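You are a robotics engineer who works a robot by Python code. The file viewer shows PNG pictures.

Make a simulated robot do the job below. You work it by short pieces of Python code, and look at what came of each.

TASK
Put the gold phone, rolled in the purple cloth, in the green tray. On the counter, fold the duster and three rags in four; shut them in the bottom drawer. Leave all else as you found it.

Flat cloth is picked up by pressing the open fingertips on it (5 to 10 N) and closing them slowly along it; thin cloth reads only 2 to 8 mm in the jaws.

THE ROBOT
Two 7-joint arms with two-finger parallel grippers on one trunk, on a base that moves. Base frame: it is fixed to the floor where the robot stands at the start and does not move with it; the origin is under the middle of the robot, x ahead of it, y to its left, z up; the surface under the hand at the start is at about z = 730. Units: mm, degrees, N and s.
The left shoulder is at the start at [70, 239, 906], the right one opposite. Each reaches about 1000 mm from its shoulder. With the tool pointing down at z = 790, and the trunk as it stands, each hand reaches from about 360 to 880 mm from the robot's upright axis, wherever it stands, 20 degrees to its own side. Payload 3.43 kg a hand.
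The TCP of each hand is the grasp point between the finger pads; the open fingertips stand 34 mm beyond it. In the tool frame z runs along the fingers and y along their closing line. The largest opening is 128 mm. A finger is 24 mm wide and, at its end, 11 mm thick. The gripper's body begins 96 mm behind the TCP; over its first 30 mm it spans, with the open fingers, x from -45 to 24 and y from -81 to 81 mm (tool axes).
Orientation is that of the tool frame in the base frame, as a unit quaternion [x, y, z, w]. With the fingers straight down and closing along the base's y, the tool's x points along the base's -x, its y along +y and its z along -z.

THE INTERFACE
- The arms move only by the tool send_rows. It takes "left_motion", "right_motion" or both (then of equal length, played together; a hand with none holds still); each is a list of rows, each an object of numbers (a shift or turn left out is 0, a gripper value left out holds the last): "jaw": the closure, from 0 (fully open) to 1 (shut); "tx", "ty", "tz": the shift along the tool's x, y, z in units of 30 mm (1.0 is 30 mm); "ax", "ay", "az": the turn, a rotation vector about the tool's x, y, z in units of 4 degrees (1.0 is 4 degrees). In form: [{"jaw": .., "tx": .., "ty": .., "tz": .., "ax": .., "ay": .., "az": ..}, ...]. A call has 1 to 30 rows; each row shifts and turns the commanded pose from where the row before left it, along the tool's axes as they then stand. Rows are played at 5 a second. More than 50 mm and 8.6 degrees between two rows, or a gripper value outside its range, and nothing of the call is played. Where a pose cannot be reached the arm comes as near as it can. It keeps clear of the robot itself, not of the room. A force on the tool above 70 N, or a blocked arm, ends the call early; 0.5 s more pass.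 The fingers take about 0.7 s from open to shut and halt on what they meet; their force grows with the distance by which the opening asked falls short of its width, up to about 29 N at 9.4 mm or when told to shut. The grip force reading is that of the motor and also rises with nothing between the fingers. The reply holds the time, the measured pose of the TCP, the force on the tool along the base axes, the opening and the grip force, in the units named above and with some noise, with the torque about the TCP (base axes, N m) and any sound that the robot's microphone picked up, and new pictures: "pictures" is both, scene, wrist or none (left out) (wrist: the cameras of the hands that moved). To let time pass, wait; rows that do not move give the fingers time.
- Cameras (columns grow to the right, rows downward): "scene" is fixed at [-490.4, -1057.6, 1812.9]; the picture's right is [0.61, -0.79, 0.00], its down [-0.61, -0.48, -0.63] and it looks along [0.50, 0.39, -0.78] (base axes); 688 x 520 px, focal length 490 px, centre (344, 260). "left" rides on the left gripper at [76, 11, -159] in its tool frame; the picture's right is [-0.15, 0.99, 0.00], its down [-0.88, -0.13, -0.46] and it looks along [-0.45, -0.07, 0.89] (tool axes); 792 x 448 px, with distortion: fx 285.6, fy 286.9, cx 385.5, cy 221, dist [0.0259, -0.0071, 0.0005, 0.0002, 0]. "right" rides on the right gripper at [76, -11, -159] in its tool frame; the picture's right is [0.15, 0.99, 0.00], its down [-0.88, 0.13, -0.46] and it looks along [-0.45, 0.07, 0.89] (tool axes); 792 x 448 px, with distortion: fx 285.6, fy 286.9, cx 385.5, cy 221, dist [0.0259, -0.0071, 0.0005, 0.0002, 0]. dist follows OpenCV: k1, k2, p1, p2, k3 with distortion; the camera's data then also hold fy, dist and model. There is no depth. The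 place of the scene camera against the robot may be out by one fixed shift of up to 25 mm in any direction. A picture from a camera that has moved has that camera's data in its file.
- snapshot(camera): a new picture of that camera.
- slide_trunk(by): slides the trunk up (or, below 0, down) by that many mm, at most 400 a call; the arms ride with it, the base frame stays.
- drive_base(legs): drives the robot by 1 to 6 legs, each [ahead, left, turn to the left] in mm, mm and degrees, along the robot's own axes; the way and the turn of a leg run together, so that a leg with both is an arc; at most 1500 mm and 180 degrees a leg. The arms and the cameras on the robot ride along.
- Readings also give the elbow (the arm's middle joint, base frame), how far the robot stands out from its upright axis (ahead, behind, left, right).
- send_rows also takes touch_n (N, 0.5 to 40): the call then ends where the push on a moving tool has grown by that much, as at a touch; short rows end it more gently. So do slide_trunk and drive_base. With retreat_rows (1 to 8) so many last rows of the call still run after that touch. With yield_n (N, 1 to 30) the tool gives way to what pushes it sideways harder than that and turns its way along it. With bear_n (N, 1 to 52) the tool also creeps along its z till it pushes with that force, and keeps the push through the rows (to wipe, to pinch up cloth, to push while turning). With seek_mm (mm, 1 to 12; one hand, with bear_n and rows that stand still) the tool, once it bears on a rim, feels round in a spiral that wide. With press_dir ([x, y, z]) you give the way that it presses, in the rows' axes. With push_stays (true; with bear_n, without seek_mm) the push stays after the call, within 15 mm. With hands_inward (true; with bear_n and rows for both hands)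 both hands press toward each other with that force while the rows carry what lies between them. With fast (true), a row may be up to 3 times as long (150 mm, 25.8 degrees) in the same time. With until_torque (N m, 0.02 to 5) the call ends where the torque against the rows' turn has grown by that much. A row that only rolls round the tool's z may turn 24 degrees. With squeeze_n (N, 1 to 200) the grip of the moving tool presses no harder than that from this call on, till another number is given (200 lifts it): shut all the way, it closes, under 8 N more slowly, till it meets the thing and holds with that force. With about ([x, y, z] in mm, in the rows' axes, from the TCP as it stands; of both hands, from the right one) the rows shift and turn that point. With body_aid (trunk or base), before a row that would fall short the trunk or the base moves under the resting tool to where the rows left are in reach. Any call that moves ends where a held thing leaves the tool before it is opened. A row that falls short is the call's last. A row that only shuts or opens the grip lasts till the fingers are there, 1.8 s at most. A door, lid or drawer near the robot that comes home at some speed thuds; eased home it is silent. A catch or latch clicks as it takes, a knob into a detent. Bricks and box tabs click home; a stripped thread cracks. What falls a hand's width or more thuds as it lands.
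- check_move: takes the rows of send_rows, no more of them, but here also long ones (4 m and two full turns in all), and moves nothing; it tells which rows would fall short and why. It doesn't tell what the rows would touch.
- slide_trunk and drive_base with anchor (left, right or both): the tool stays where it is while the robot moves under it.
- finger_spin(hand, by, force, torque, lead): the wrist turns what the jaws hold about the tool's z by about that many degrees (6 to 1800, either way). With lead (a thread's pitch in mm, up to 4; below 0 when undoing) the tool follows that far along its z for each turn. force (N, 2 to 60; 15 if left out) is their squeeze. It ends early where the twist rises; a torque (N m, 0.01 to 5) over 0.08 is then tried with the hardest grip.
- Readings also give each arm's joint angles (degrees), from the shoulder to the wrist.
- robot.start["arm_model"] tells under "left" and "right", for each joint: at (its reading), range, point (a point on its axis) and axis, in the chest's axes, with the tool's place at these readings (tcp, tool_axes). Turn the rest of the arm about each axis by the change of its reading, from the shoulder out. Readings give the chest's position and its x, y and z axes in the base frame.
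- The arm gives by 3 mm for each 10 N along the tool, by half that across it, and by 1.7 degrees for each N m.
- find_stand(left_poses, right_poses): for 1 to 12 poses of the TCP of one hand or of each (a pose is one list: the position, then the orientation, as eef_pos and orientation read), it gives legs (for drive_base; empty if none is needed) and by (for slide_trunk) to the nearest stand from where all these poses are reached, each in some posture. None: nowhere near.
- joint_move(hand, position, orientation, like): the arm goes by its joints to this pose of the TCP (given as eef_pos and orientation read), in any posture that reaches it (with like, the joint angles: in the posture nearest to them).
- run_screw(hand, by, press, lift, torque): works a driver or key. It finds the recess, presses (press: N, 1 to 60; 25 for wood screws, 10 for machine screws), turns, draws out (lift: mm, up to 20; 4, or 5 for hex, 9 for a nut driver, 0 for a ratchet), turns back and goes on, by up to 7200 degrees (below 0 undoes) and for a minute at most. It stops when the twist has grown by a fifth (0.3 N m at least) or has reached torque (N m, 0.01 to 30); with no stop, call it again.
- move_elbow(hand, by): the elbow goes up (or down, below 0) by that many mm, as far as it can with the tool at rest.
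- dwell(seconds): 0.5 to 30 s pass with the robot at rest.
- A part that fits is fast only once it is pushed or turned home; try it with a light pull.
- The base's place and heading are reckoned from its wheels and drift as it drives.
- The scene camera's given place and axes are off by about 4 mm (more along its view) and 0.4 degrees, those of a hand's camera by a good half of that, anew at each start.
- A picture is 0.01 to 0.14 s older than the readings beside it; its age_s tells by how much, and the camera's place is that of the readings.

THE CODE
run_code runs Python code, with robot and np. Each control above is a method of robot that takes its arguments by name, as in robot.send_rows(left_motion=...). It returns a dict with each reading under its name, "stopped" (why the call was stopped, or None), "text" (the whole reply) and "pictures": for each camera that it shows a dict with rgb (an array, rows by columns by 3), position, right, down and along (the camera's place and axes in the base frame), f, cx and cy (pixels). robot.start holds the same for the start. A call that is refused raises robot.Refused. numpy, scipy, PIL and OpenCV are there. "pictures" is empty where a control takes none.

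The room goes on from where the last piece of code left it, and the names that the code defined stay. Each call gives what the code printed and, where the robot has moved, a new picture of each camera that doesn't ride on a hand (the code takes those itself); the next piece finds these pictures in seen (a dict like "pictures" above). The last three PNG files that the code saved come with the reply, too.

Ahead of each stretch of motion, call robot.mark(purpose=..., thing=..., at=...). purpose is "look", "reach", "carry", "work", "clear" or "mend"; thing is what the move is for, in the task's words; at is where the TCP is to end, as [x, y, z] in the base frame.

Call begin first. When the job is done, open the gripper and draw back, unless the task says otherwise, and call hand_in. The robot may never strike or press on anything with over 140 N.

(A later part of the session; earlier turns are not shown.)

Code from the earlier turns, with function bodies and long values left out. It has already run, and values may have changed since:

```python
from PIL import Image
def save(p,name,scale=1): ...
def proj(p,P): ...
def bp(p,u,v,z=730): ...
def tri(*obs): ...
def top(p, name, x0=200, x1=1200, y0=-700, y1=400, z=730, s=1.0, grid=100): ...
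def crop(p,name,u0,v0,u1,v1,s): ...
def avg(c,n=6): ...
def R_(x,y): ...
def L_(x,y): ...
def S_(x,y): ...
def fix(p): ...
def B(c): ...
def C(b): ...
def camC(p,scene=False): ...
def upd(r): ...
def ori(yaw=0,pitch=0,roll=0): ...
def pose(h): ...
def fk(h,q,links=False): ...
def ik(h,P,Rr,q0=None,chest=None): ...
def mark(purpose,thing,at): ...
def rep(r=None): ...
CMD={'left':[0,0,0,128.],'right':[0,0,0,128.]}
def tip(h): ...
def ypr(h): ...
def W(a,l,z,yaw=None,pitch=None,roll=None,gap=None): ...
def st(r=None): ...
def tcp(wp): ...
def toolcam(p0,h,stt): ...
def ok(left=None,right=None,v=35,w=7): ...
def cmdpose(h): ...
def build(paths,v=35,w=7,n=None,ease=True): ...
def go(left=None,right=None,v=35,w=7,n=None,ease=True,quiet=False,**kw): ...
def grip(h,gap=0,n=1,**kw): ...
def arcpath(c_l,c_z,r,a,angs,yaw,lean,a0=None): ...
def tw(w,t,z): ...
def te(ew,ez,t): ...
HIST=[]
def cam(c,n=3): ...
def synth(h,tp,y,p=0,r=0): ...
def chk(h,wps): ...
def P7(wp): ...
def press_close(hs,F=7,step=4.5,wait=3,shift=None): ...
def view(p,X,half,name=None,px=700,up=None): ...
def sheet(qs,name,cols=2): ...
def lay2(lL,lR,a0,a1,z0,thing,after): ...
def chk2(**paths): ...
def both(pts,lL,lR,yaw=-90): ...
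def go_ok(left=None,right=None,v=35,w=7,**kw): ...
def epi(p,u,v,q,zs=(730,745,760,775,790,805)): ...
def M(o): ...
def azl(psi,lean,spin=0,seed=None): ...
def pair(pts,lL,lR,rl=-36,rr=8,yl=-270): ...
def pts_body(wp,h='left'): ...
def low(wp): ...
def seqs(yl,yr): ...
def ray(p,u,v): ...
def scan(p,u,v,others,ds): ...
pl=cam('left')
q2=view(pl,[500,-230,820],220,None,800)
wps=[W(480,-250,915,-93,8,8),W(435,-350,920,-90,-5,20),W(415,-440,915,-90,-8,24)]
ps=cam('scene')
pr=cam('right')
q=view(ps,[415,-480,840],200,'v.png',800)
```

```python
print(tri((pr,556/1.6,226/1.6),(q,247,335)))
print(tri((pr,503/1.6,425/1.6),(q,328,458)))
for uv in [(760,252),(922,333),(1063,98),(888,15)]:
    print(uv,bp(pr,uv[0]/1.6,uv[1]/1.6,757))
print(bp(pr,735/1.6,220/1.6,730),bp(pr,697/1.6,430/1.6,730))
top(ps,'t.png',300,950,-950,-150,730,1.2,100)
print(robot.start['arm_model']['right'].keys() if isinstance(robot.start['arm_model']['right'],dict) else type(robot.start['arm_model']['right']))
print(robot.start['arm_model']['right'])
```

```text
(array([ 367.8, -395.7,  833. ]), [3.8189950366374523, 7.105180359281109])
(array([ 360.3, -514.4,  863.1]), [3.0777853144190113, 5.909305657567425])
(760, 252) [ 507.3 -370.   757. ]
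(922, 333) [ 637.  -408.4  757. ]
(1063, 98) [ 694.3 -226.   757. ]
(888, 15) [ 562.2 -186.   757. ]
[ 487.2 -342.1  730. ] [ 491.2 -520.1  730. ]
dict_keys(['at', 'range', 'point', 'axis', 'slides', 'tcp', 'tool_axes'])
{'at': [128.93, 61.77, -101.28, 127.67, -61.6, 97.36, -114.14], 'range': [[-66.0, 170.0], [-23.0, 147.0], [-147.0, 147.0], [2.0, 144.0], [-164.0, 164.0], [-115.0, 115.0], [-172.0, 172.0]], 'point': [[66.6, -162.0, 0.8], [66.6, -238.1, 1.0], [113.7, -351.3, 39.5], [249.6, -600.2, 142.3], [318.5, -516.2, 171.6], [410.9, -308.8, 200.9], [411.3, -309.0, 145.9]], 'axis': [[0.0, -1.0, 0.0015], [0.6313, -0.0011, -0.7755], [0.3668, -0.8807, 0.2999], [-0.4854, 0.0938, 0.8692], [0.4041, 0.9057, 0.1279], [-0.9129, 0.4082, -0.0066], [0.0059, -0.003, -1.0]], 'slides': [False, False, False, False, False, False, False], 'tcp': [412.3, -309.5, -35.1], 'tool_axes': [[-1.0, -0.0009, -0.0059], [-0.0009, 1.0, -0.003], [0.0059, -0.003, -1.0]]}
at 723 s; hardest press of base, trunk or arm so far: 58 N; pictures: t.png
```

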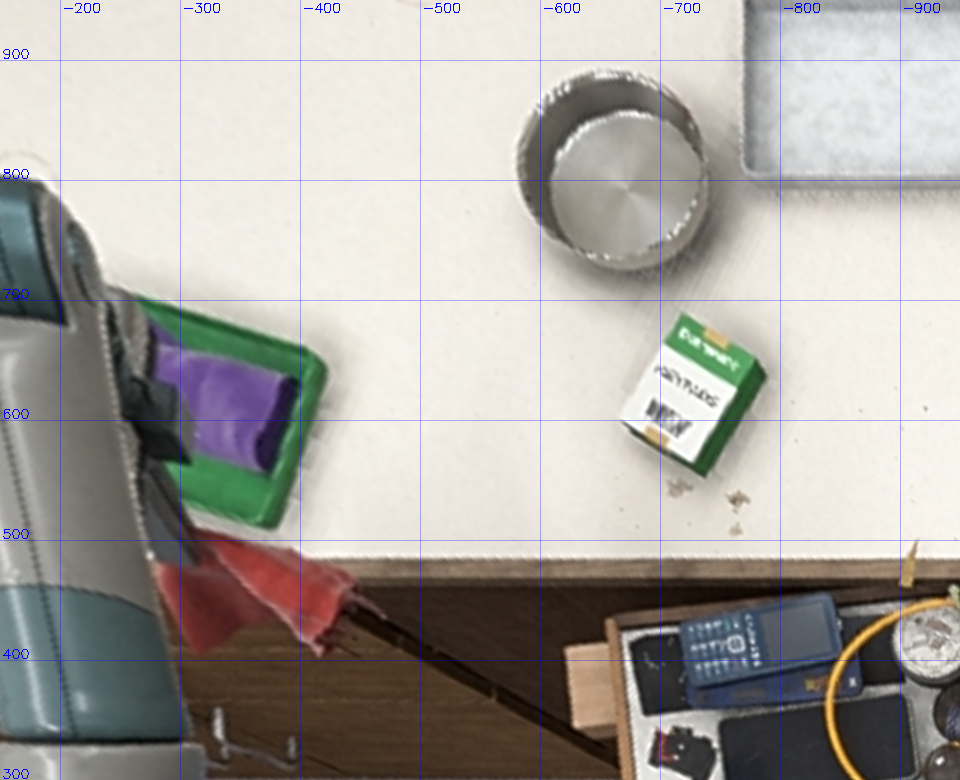

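```python
mark('carry','red rag',(615,-450,945))
r=upd(robot.drive_base(legs=[[200,0,0]]))
print(r['text'])
st()
ps=cam('scene');pr=cam('right')
q=view(ps,[615,-480,840],200,'v.png',800)
save(pr,'r.png',1.6)
```

```text
t: 725.0
left_eef_pos: [571.4, 109.5, 912.0]
left_orientation: [-0.664, 0.741, -0.097, 0.038]
left_contact_force: [0.1, -0.7, 0.4]
left_moment: [0.09, 0.0, 0.03]
left_finger_gap: 29.5
left_gripper_force: 0.1
left_joint angles: [121.7, 63.0, -88.4, 119.1, -72.6, 102.0, -12.3]
left_elbow: [478.0, 446.0, 1024.0]
right_eef_pos: [361.7, -680.3, 944.7]
right_orientation: [0.82, 0.529, 0.138, -0.169]
right_contact_force: [0.6, 0.2, -0.3]
right_moment: [-0.02, 0.04, -0.02]
right_finger_gap: 3.4
right_gripper_force: 29.1
right_joint angles: [119.0, 45.2, -106.3, 46.6, -52.5, 113.6, -82.2]
right_elbow: [72.0, -610.0, 1056.0]
trunk travel left (down, up): [-386.0, 554.0]
robot x, y, heading: [-21.5, 11.1, -25.9]
stands out: [730.0, 300.0, 680.0, 620.0]
chest position: [-17.9, 13.1, 905.8]
chest axes: [[0.8989, -0.4382, -0.0042], [0.4382, 0.8989, 0.0002], [0.0037, -0.002, 1.0]]
hardest press of base, trunk or arm so far: 58 N
stops so far: 1
left tip [470.2 352.1 878.7] ypr [-249.9   12.    -0.1] F [ 0.4 -0.6  0.4] gap 29.5 gf 0.1 q [122, 63, -88, 119, -73, 102, -12] el [ 230.  612. 1024.]
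right tip [ 621.5 -434.9  913.9] ypr [-89.7  -8.4  23.9] F [ 0.4  0.4 -0.3] gap 3.4 gf 29.1 q [119, 45, -106, 47, -52, 114, -82] el [ 336. -514. 1056.]
at 726 s; hardest press of base, trunk or arm so far: 58 N; pictures: scene, v.png, r.png
```

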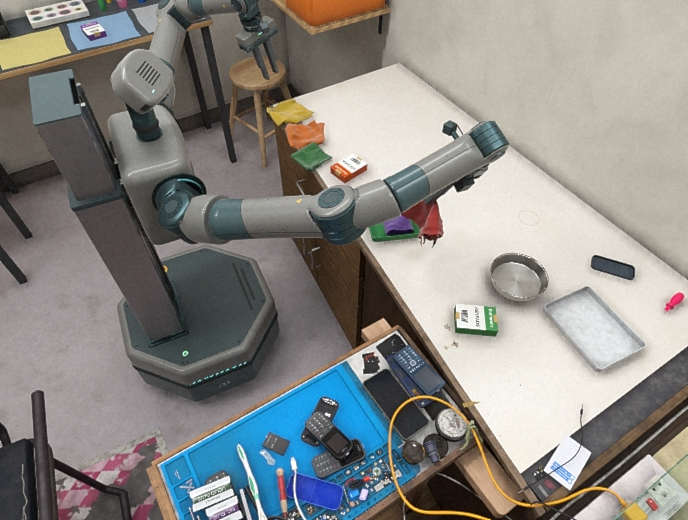

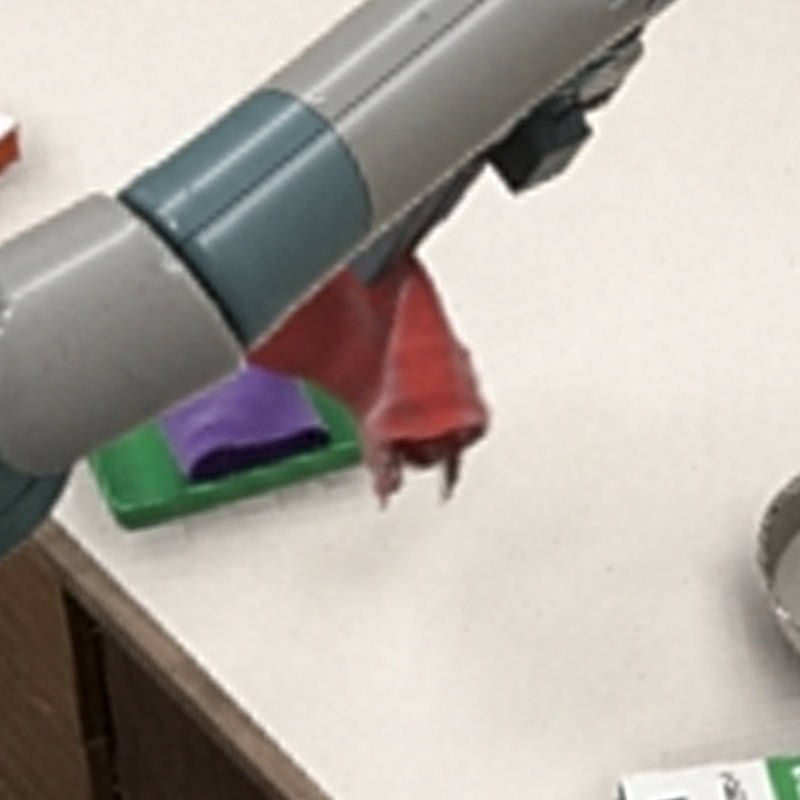

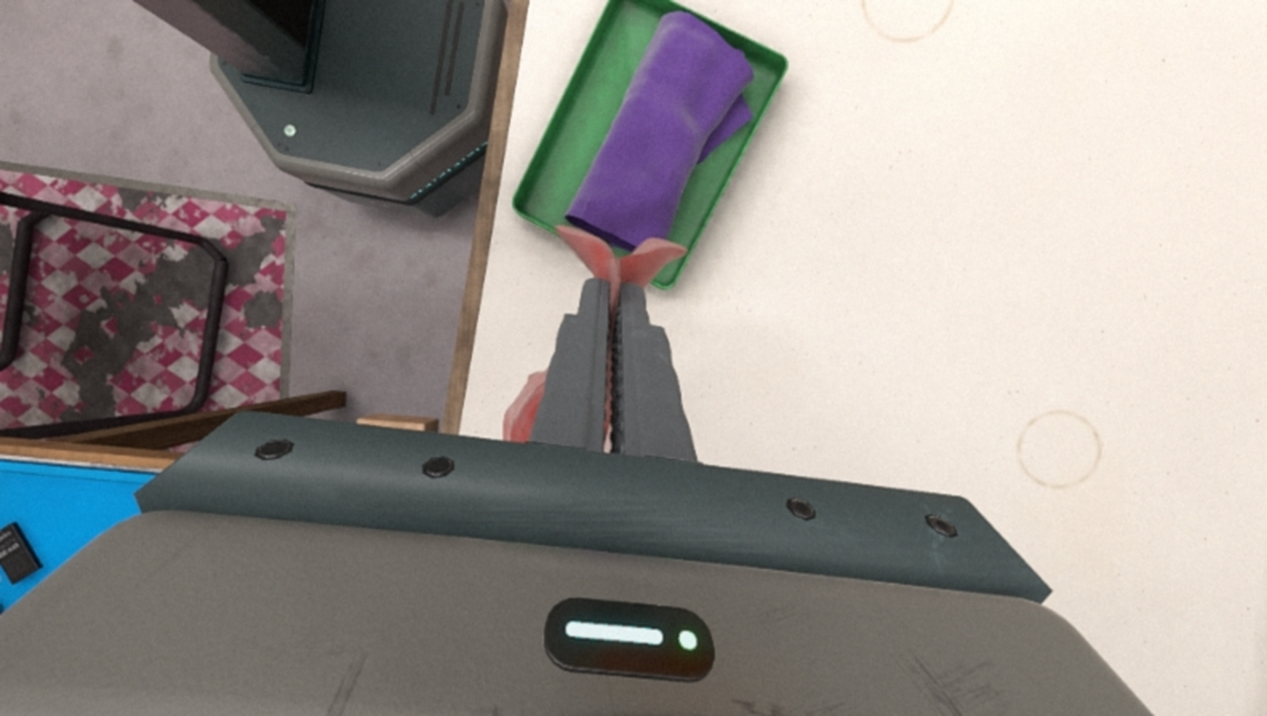

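```python
T=tip('right')
for uv in [(382,508),(447,500),(430,440),(250,362)]:
    d=ray(q,*uv);print(uv,[(np.round(q['position']+d*(l-q['position'][1])/d[1]).tolist(),round(float(np.linalg.norm(q['position']+d*(l-q['position'][1])/d[1]-T)))) for l in(-400,-470,-490,-510,-530)])
for uv in [(513,205),(668,290),(788,62)]:
    print(uv,bp(pr,uv[0]/1.6,uv[1]/1.6,757))
print(bp(pr,520/1.6,50/1.6,730),bp(pr,462/1.6,420/1.6,730))
wps=[W(670,-465,912,-90,-2,18),W(698,-480,892,-90,3,14),W(675,-485,868,-90,3,12),W(630,-488,842,-90,8,10),W(585,-488,815,-90,17,8)]
wps2=[W(540,-486,785,-90,29,6),W(505,-484,758,-90,39,3),W(480,-482,744,-90,45,0)]
print(chk2(right=wps+wps2))
```

```text
(382, 508) [([668.0, -400.0, 650.0], 270), ([611.0, -470.0, 752.0], 166), ([595.0, -490.0, 781.0], 146), ([579.0, -510.0, 810.0], 135), ([562.0, -530.0, 840.0], 134)]
(447, 500) [([718.0, -400.0, 621.0], 310), ([657.0, -470.0, 726.0], 195), ([639.0, -490.0, 756.0], 168), ([622.0, -510.0, 786.0], 149), ([604.0, -530.0, 816.0], 138)]
(430, 440) [([704.0, -400.0, 683.0], 248), ([644.0, -470.0, 782.0], 138), ([627.0, -490.0, 810.0], 117), ([610.0, -510.0, 839.0], 107), ([592.0, -530.0, 867.0], 110)]
(250, 362) [([582.0, -400.0, 826.0], 103), ([532.0, -470.0, 913.0], 96), ([518.0, -490.0, 937.0], 119), ([504.0, -510.0, 962.0], 147), ([490.0, -530.0, 987.0], 178)]
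(513, 205) [ 514.3 -364.9  757. ]
(668, 290) [ 648.6 -407.2  757. ]
(788, 62) [ 702.1 -224.4  757. ]
[ 487.5 -232.9  730. ] [ 495.  -549.7  730. ]
every row is in reach
at 726 s; hardest press of base, trunk or arm so far: 58 N; pictures: scene
```

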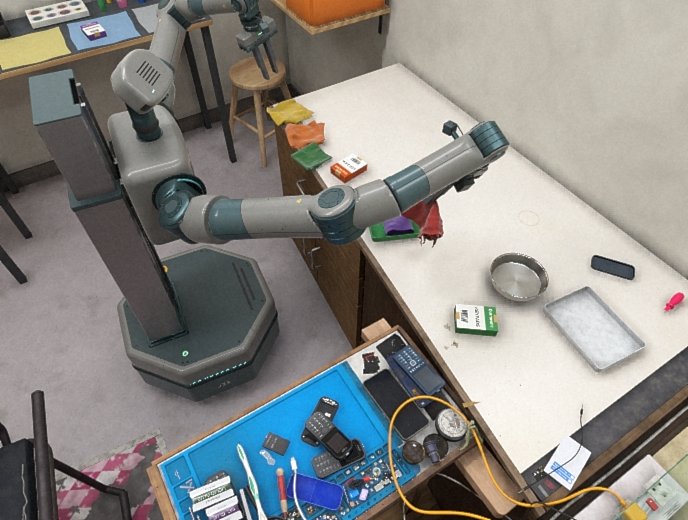

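```python
wps=[W(672,-462,908,-90,-2,18),W(702,-478,882,-90,2,14),W(680,-483,860,-90,3,12),W(635,-486,838,-90,8,10),W(590,-486,813,-90,17,8)]
mark('work','red rag',(486,-482,768))
r=go_ok(right=wps,v=20,w=4)
ps=cam('scene');pr=cam('right')
q=view(ps,[620,-510,780],160,'v.png',800)
save(pr,'r.png',1.6)
```

```text
['hardest press of base, trunk or arm so far: 58 N', 'stops so far: 1']
left tip [469.9 351.9 879.3] ypr [-249.9   12.1   -0.1] F [ 0.1 -0.5  0.2] gap 29.5 gf 0.1 q [122, 63, -88, 119, -73, 102, -12] el [ 230.  612. 1025.]
right tip [ 589.7 -485.7  813.4] ypr [-90.   16.9   8.1] F [-0.3 -1.3  0.9] gap 3.4 gf 29.3 q [125, 71, -110, 95, -78, 83, -64] el [ 195. -628.  996.]
at 730 s; hardest press of base, trunk or arm so far: 58 N; pictures: scene, v.png, r.png
```

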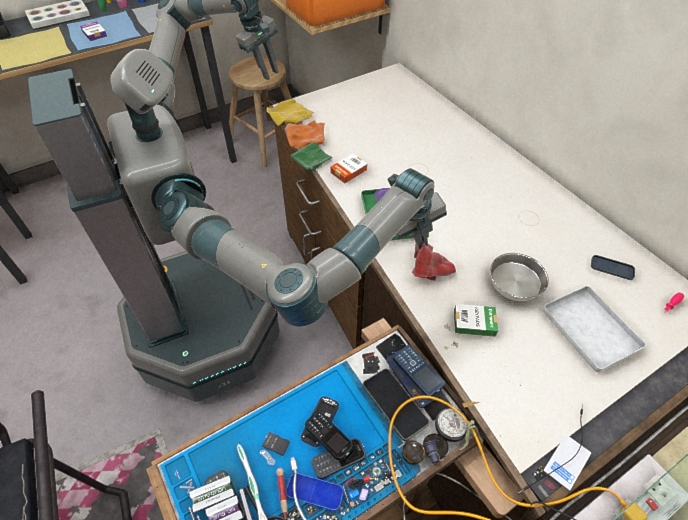

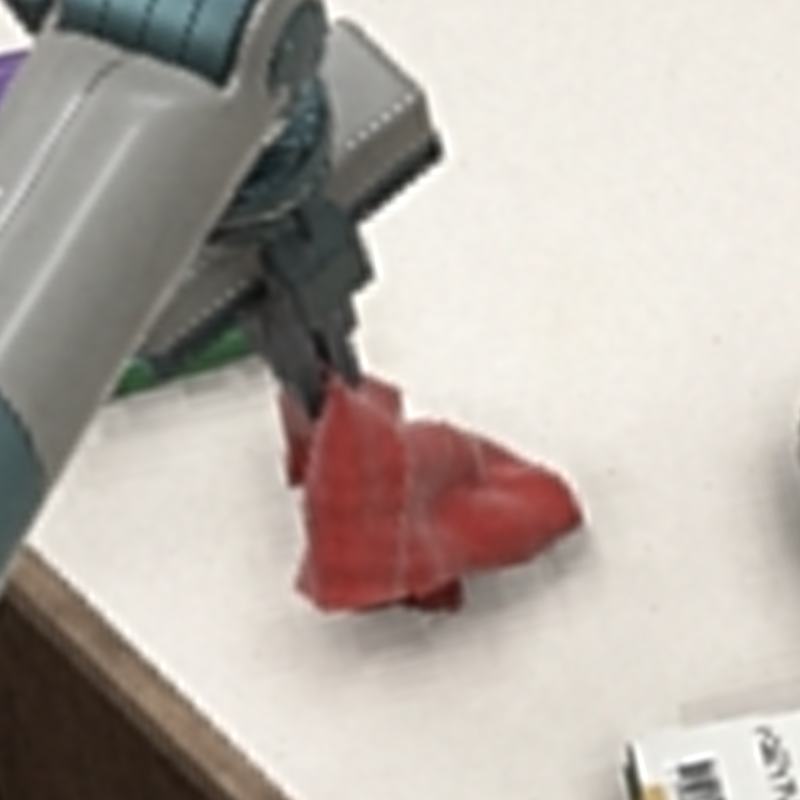

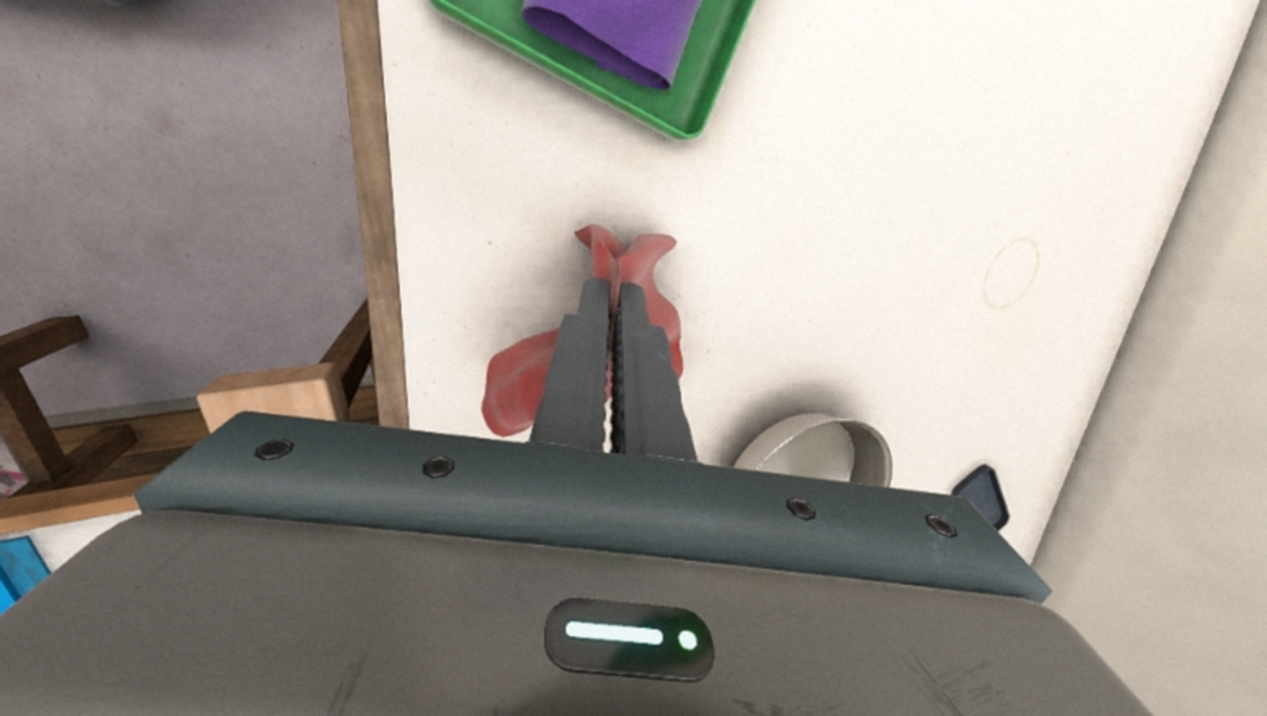

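```python
print(tri((pr,575/1.6,232/1.6),(q,292,485)))
print(tri((pr,676/1.6,241/1.6),(q,402,418)))
print(tri((pr,485/1.6,415/1.6),(q,297,588)))
print(tri((pr,505/1.6,435/1.6),(q,325,610)))
print(bp(q,583,520,733),bp(q,460,607,733))
crop(pr,'r.png',280,110,480,290,5)
print(bp(pr,380/1.6,10/1.6,730),bp(pr,408/1.6,420/1.6,730),bp(pr,342/1.6,10/1.6,730),bp(pr,375/1.6,400/1.6,730))
```

```text
(array([ 597.9, -465.8,  704.2]), [0.6316619379024626, 1.4626121421702207])
(array([ 665.6, -465.6,  701.5]), [4.701344616187428, 12.403391866624439])
(array([ 534. , -555.3,  776.6]), [5.7181926191151025, 12.423492943057918])
(array([ 541.2, -568.5,  772.9]), [10.030844635654503, 22.88427465245982])
[ 660.4 -576.9  733. ] [ 593.  -577.3  733. ]
[ 493.4 -373.1  730. ] [ 495.7 -582.5  730. ] [ 478.  -376.2  730. ] [ 478.6 -568.2  730. ]
at 730 s; hardest press of base, trunk or arm so far: 58 N; pictures: r.png
```

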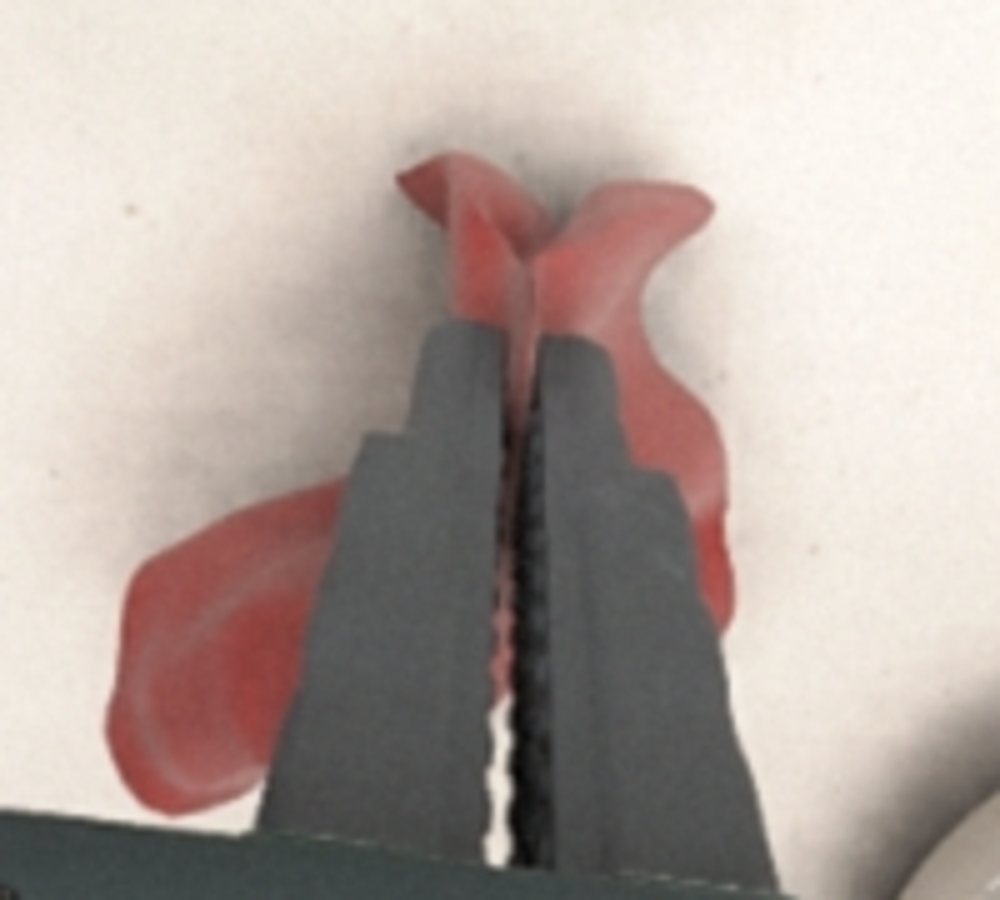

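```python
wps=[W(565,-486,818,-90,31,9),W(542,-486,815,-90,46,9)]
r=go_ok(right=wps,v=14,w=5)
ps=cam('scene');pr=cam('right')
q=view(ps,[590,-510,770],160,'v.png',800)
crop(pr,'r.png',260,110,480,290,5)
```

```text
['hardest press of base, trunk or arm so far: 58 N', 'stops so far: 1']
left tip [469.8 351.9 879.2] ypr [-249.9   12.     0. ] F [ 0.1 -0.7  0.1] gap 29.5 gf 0.0 q [122, 63, -88, 119, -73, 102, -12] el [ 230.  612. 1025.]
right tip [ 542.3 -486.4  814.4] ypr [-89.8  45.9   9.4] F [-1.6 -1.7  1.3] gap 3.4 gf 29.1 q [125, 94, -107, 124, -100, 64, -51] el [  58. -664.  902.]
at 732 s; hardest press of base, trunk or arm so far: 58 N; pictures: scene, v.png, r.png
```

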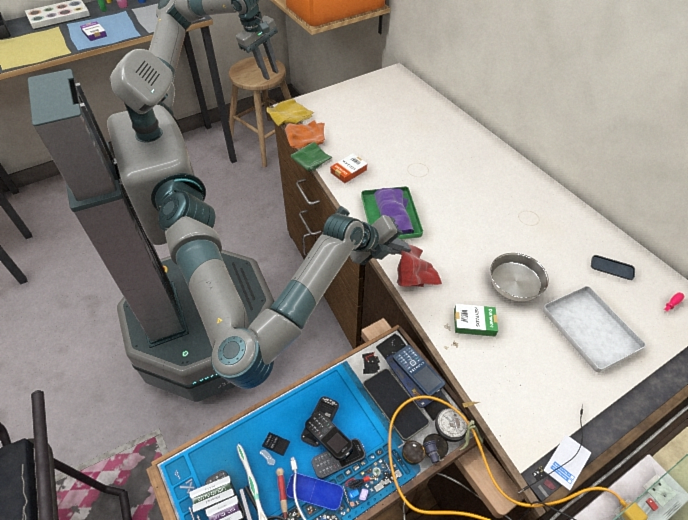

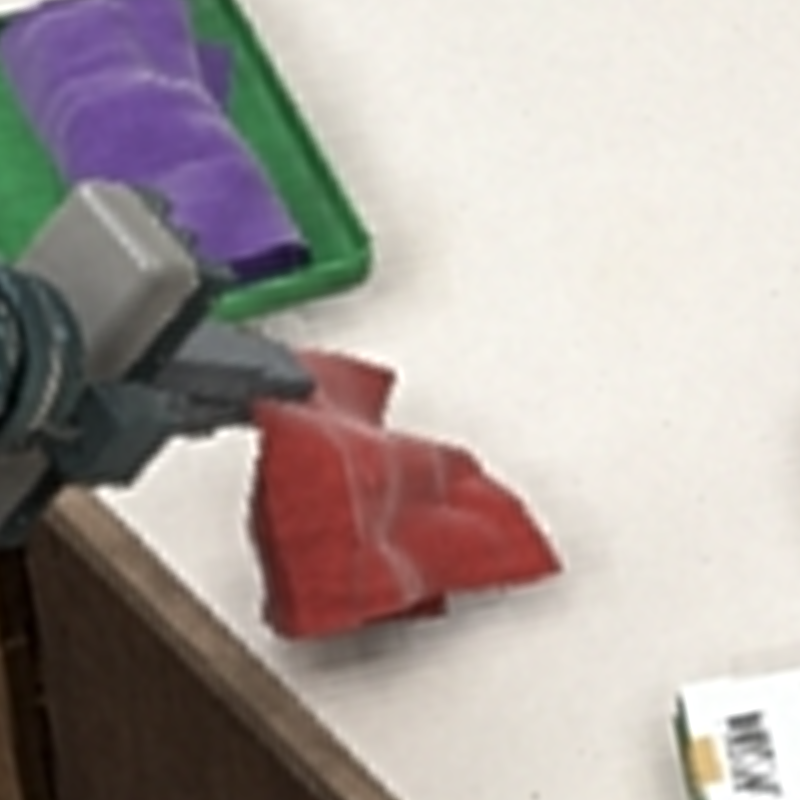

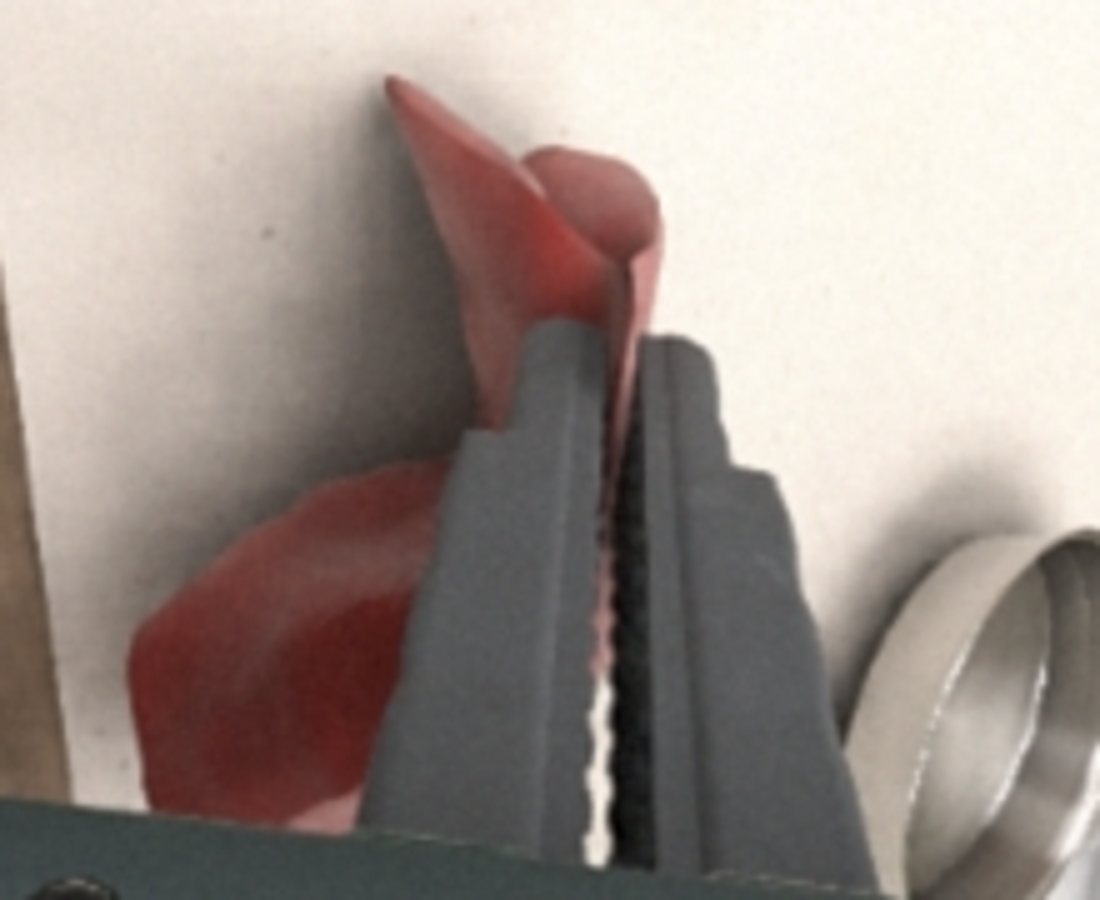

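```python
T=tip('right')
U1=bp(pr,260+390/5,110+78/5,733);print('U1',U1,np.linalg.norm(U1-T))
print('T1',tri((pr,260+545/5,110+147/5),(q,393,372)))
print('U2',bp(q,443,612,733),'T2',bp(q,562,572,733))
print('nose',tri((pr,260+128/5,110+660/5),(q,262,590)))
print('proj tip',proj(q,T))
for uv in [(400,325),(150,468),(270,400)]: print(uv,bp(ps,*uv,850),bp(ps,*uv,800))
save(pr,'r.png',1.6)
prh=[h for h in HIST if h['name']=='right'][-4]
print(prh['position'])
top(prh,'t.png',-200,600,-950,-450,850,1.2,100)
```

```text
U1 [ 569.3 -447.4  733. ] 94.22795040335932
T1 (array([ 625.3, -462.5,  717. ]), [1.1567725943177147, 3.057224521740684])
U2 [ 553.1 -581.2  733. ] T2 [ 602.2 -596.2  733. ]
nose (array([ 499.1, -536.6,  748.9]), [1.4144587373014772, 2.7336091805157237])
proj tip [266.  349.2]
(400, 325) [ 392.1 -718.6  850. ] [ 411.3 -693.9  800. ]
(150, 468) [-179.8 -785.9  850. ] [-190.6 -764.7  800. ]
(270, 400) [  66.8 -758.1  850. ] [  69.  -735.5  800. ]
[ 435.1 -449.3 1121. ]
at 732 s; hardest press of base, trunk or arm so far: 58 N; pictures: r.png, t.png
```

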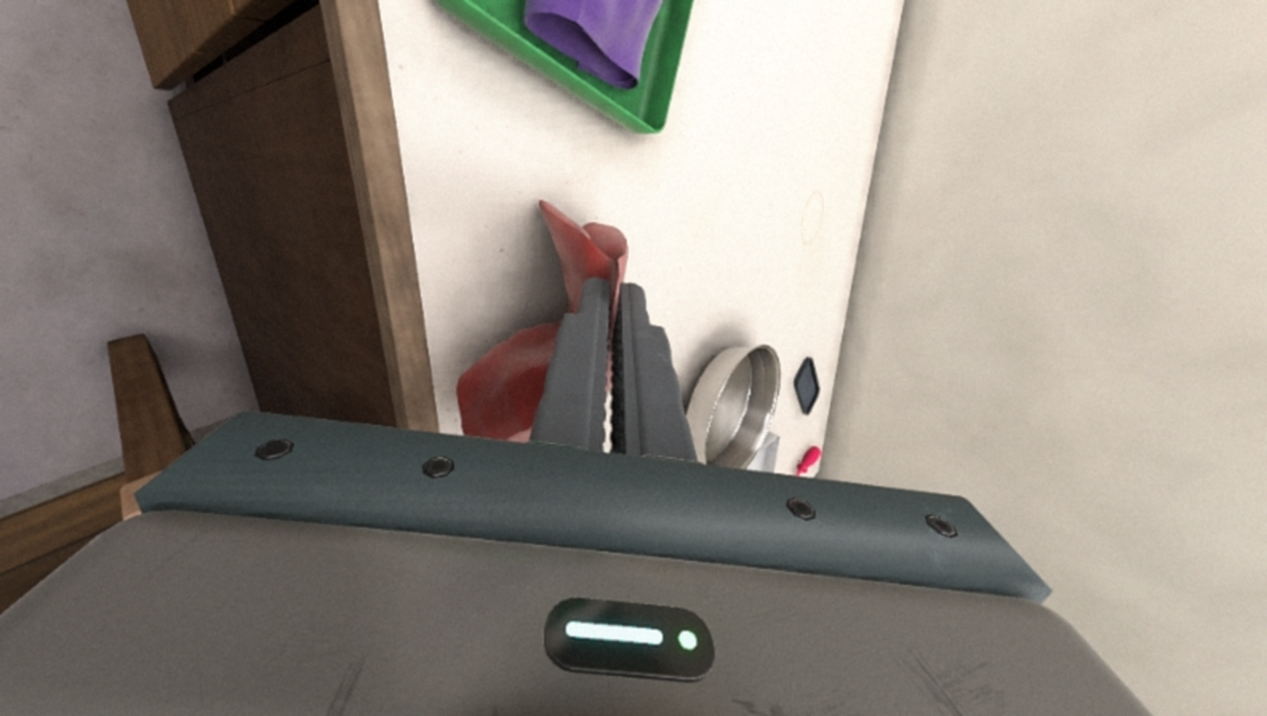

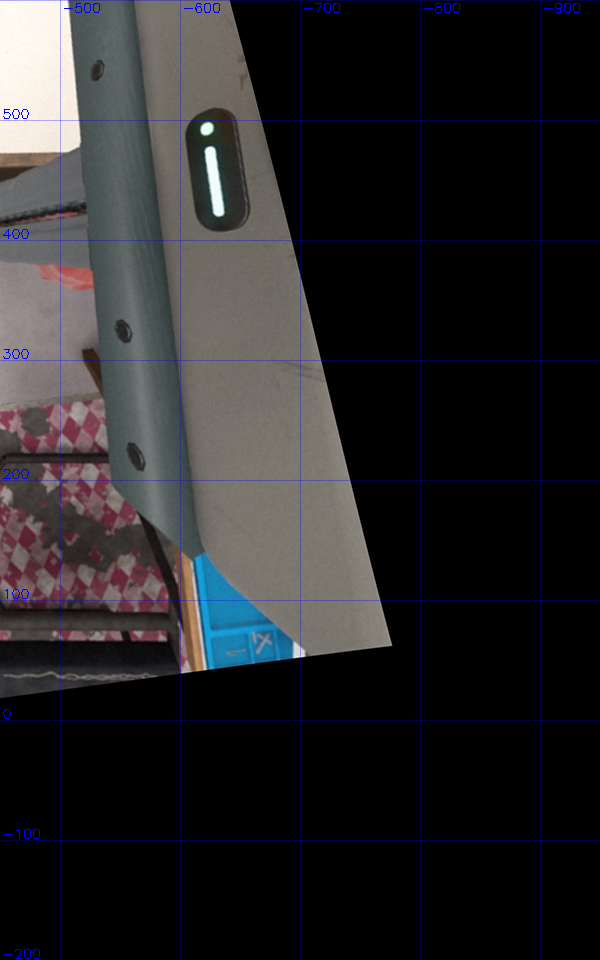

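```python
for z in (500,550,600,650,700,750,800,850):
    A=bp(ps,400,325,z);Bb=bp(ps,150,466,z)
    out=[]
    for uv in [(2,468),(140,478)]:
        P=bp(prh,uv[0]/1.6,uv[1]/1.6,z)
        t=(P[0]-Bb[0])/(A[0]-Bb[0]);out.append((np.round(P[:2]).tolist(),round(P[1]-(Bb[1]+t*(A[1]-Bb[1])))))
    print(z,np.round(A),np.round(Bb),out)
crop(ps,'v.png',120,290,480,520,3)
```

```text
500 [ 527. -546.  500.] [-255. -633.  500.] [([-465.0, -823.0], -166), ([-250.0, -792.0], -160)]
550 [ 508. -570.  550.] [-244. -654.  550.] [([-393.0, -793.0], -122), ([-195.0, -765.0], -116)]
600 [ 488. -595.  600.] [-233. -676.  600.] [([-320.0, -762.0], -77), ([-140.0, -737.0], -72)]
650 [ 469. -620.  650.] [-222. -697.  650.] [([-248.0, -732.0], -33), ([-84.0, -709.0], -28)]
700 [ 450. -645.  700.] [-211. -718.  700.] [([-175.0, -702.0], 12), ([-29.0, -682.0], 16)]
750 [ 431. -669.  750.] [-201. -740.  750.] [([-103.0, -672.0], 56), ([26.0, -654.0], 60)]
800 [ 411. -694.  800.] [-190. -761.  800.] [([-30.0, -642.0], 101), ([81.0, -627.0], 104)]
850 [ 392. -719.  850.] [-179. -782.  850.] [([42.0, -612.0], 145), ([136.0, -599.0], 148)]
at 732 s; hardest press of base, trunk or arm so far: 58 N; pictures: v.png
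```

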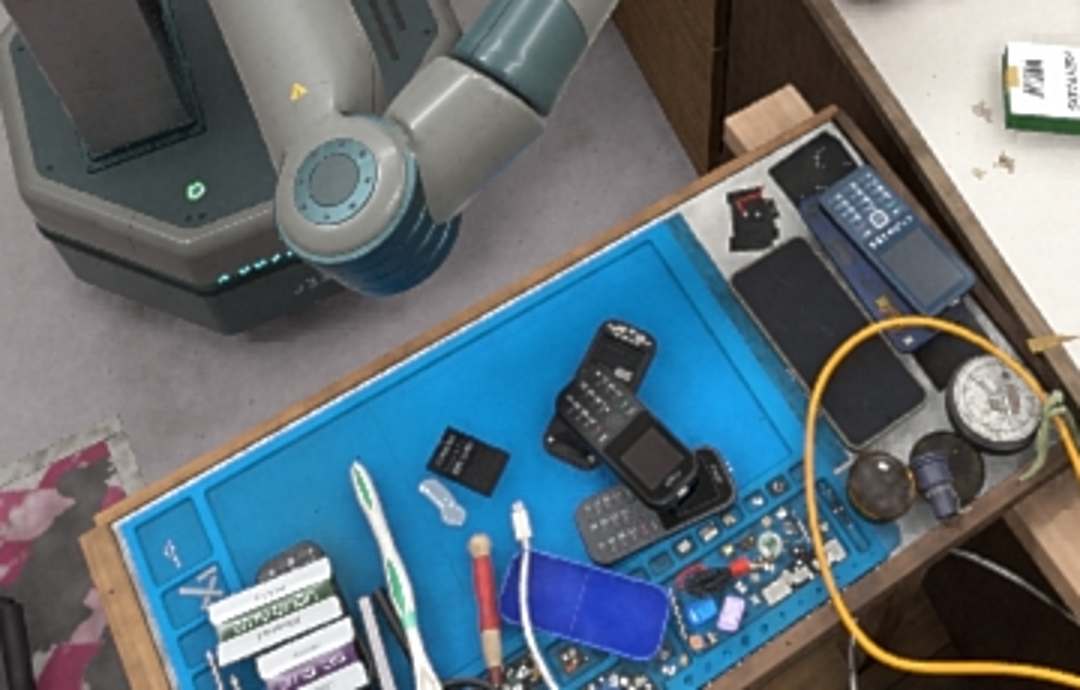

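```python
wps=[W(520,-486,795,-90,48,8),W(502,-484,768,-90,48,6)]
r=go_ok(right=wps,v=12,w=4)
ps=cam('scene');pr=cam('right')
q=view(ps,[550,-520,750],160,'v.png',800)
crop(pr,'r.png',240,90,480,290,5)
```

```text
['hardest press of base, trunk or arm so far: 58 N', 'stops so far: 1']
left tip [469.7 351.8 879.4] ypr [-249.9   12.1   -0.1] F [ 0.3 -0.8  0.1] gap 29.5 gf 0.1 q [122, 63, -88, 119, -73, 102, -12] el [ 230.  612. 1025.]
right tip [ 501.7 -483.4  768.4] ypr [-90.1  48.3   5.8] F [-1.6 -2.1  1.8] gap 3.4 gf 29.3 q [125, 101, -112, 134, -111, 62, -49] el [  12. -661.  866.]
at 734 s; hardest press of base, trunk or arm so far: 58 N; pictures: scene, v.png, r.png
```

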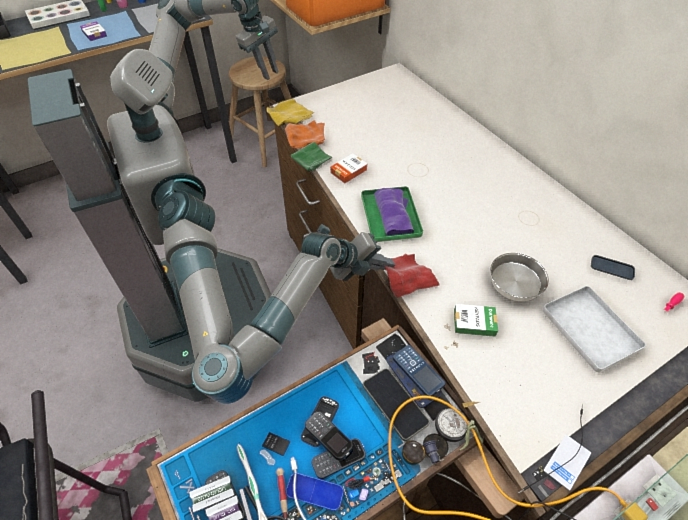

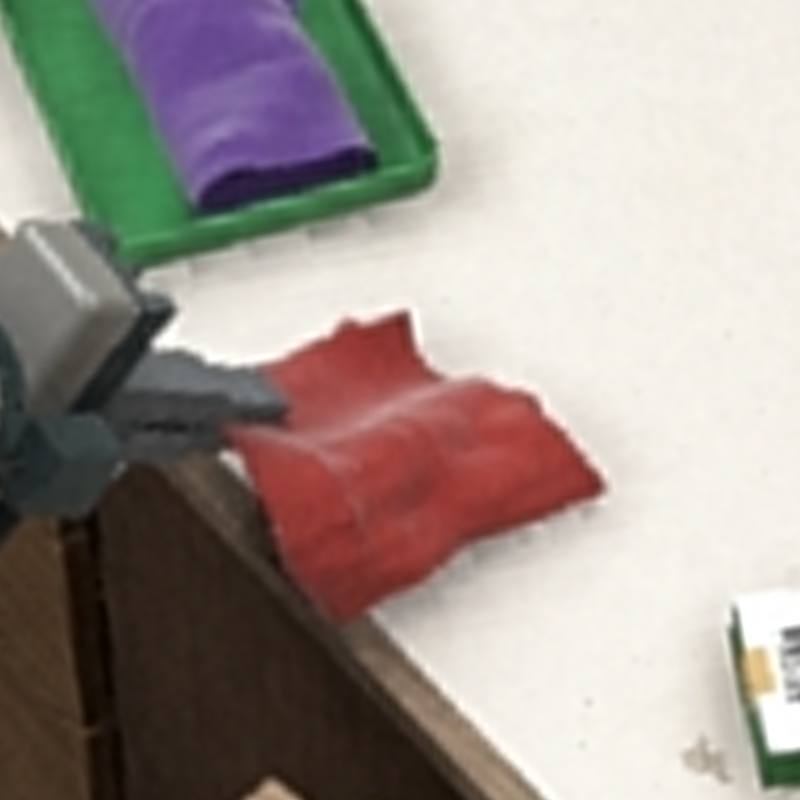

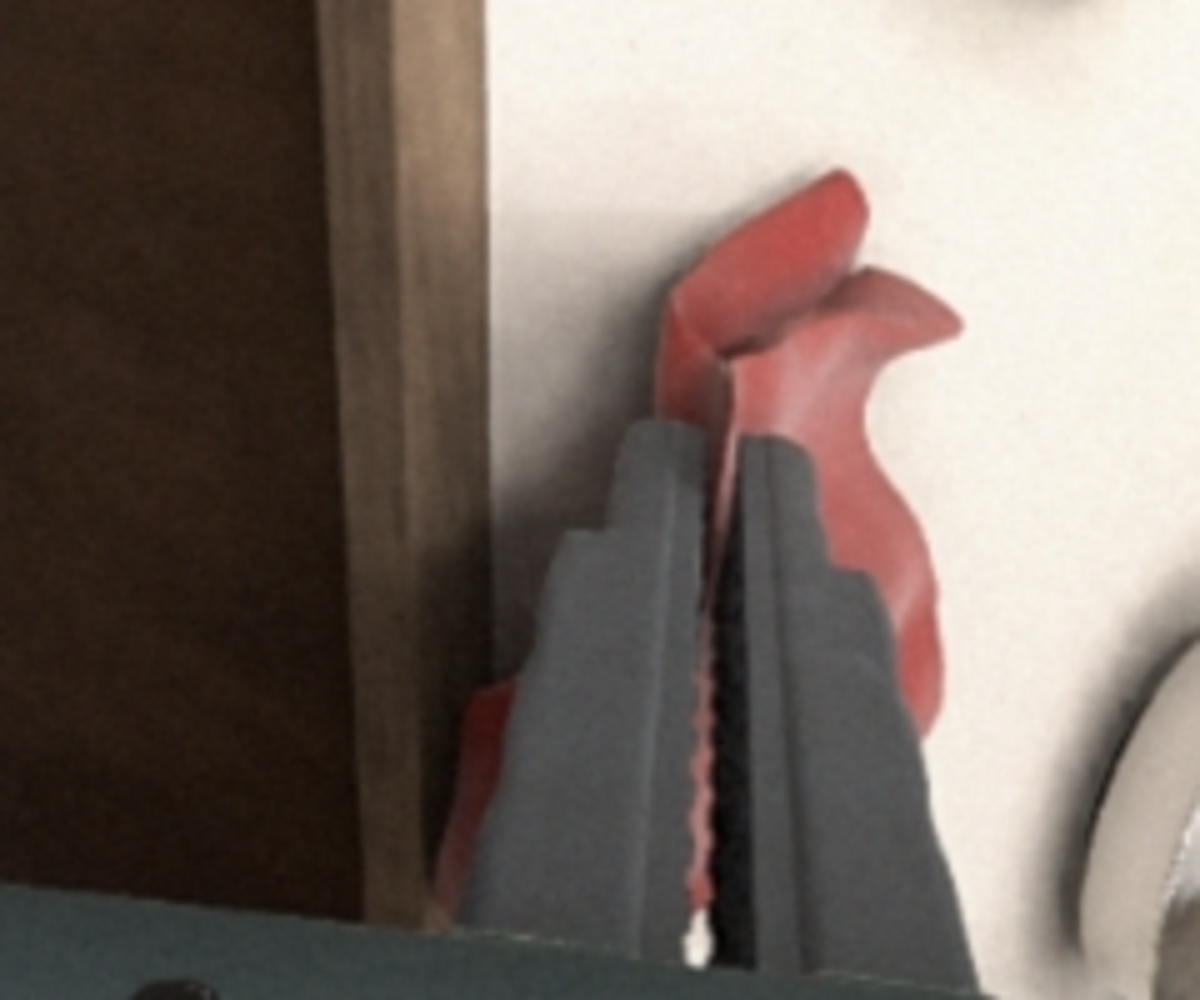

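```python
wps=[W(491,-483,753,-90,47,4),W(484,-483,744,-90,45,3)]
r=go_ok(right=wps,v=9,w=4,quiet=True)
print(tip('right'),r['right_contact_force'])
mark('clear','red rag',(440,-483,830))
CMD['right'][3]=3.4
grip('right',18,2)
wps=[W(472,-483,752,-90,39,2,20),W(458,-483,764,-90,31,1,22),W(448,-483,784,-90,20,0,26),W(440,-478,830,-90,14,0,30)]
r=go_ok(right=wps,v=16,w=5)
ps=cam('scene');pr=cam('right')
q=view(ps,[530,-520,740],130,'v.png',800)
save(pr,'r.png',1.6)
top(pr,'t.png',400,700,-680,-380,740,3,50)
```

```text
['hardest press of base, trunk or arm so far: 58 N', 'stops so far: 1']
[ 483.4 -484.1  744.8] [-1.8, -1.0, 2.1]
right gap 18.5 gf 0.1 None
['hardest press of base, trunk or arm so far: 58 N', 'stops so far: 1']
left tip [469.7 351.8 879.4] ypr [-249.9   12.1   -0.1] F [ 0.4 -0.7 -0.1] gap 29.5 gf 0.0 q [122, 63, -88, 119, -73, 102, -12] el [ 230.  612. 1025.]
right tip [ 439.5 -478.7  830.7] ypr [-89.9  14.1   0.1] F [ 0.  -0.8  0.6] gap 30.4 gf 0.1 q [127, 83, -98, 120, -80, 102, -52] el [ 119. -656.  954.]
at 739 s; hardest press of base, trunk or arm so far: 58 N; pictures: scene, v.png, r.png, t.png
```

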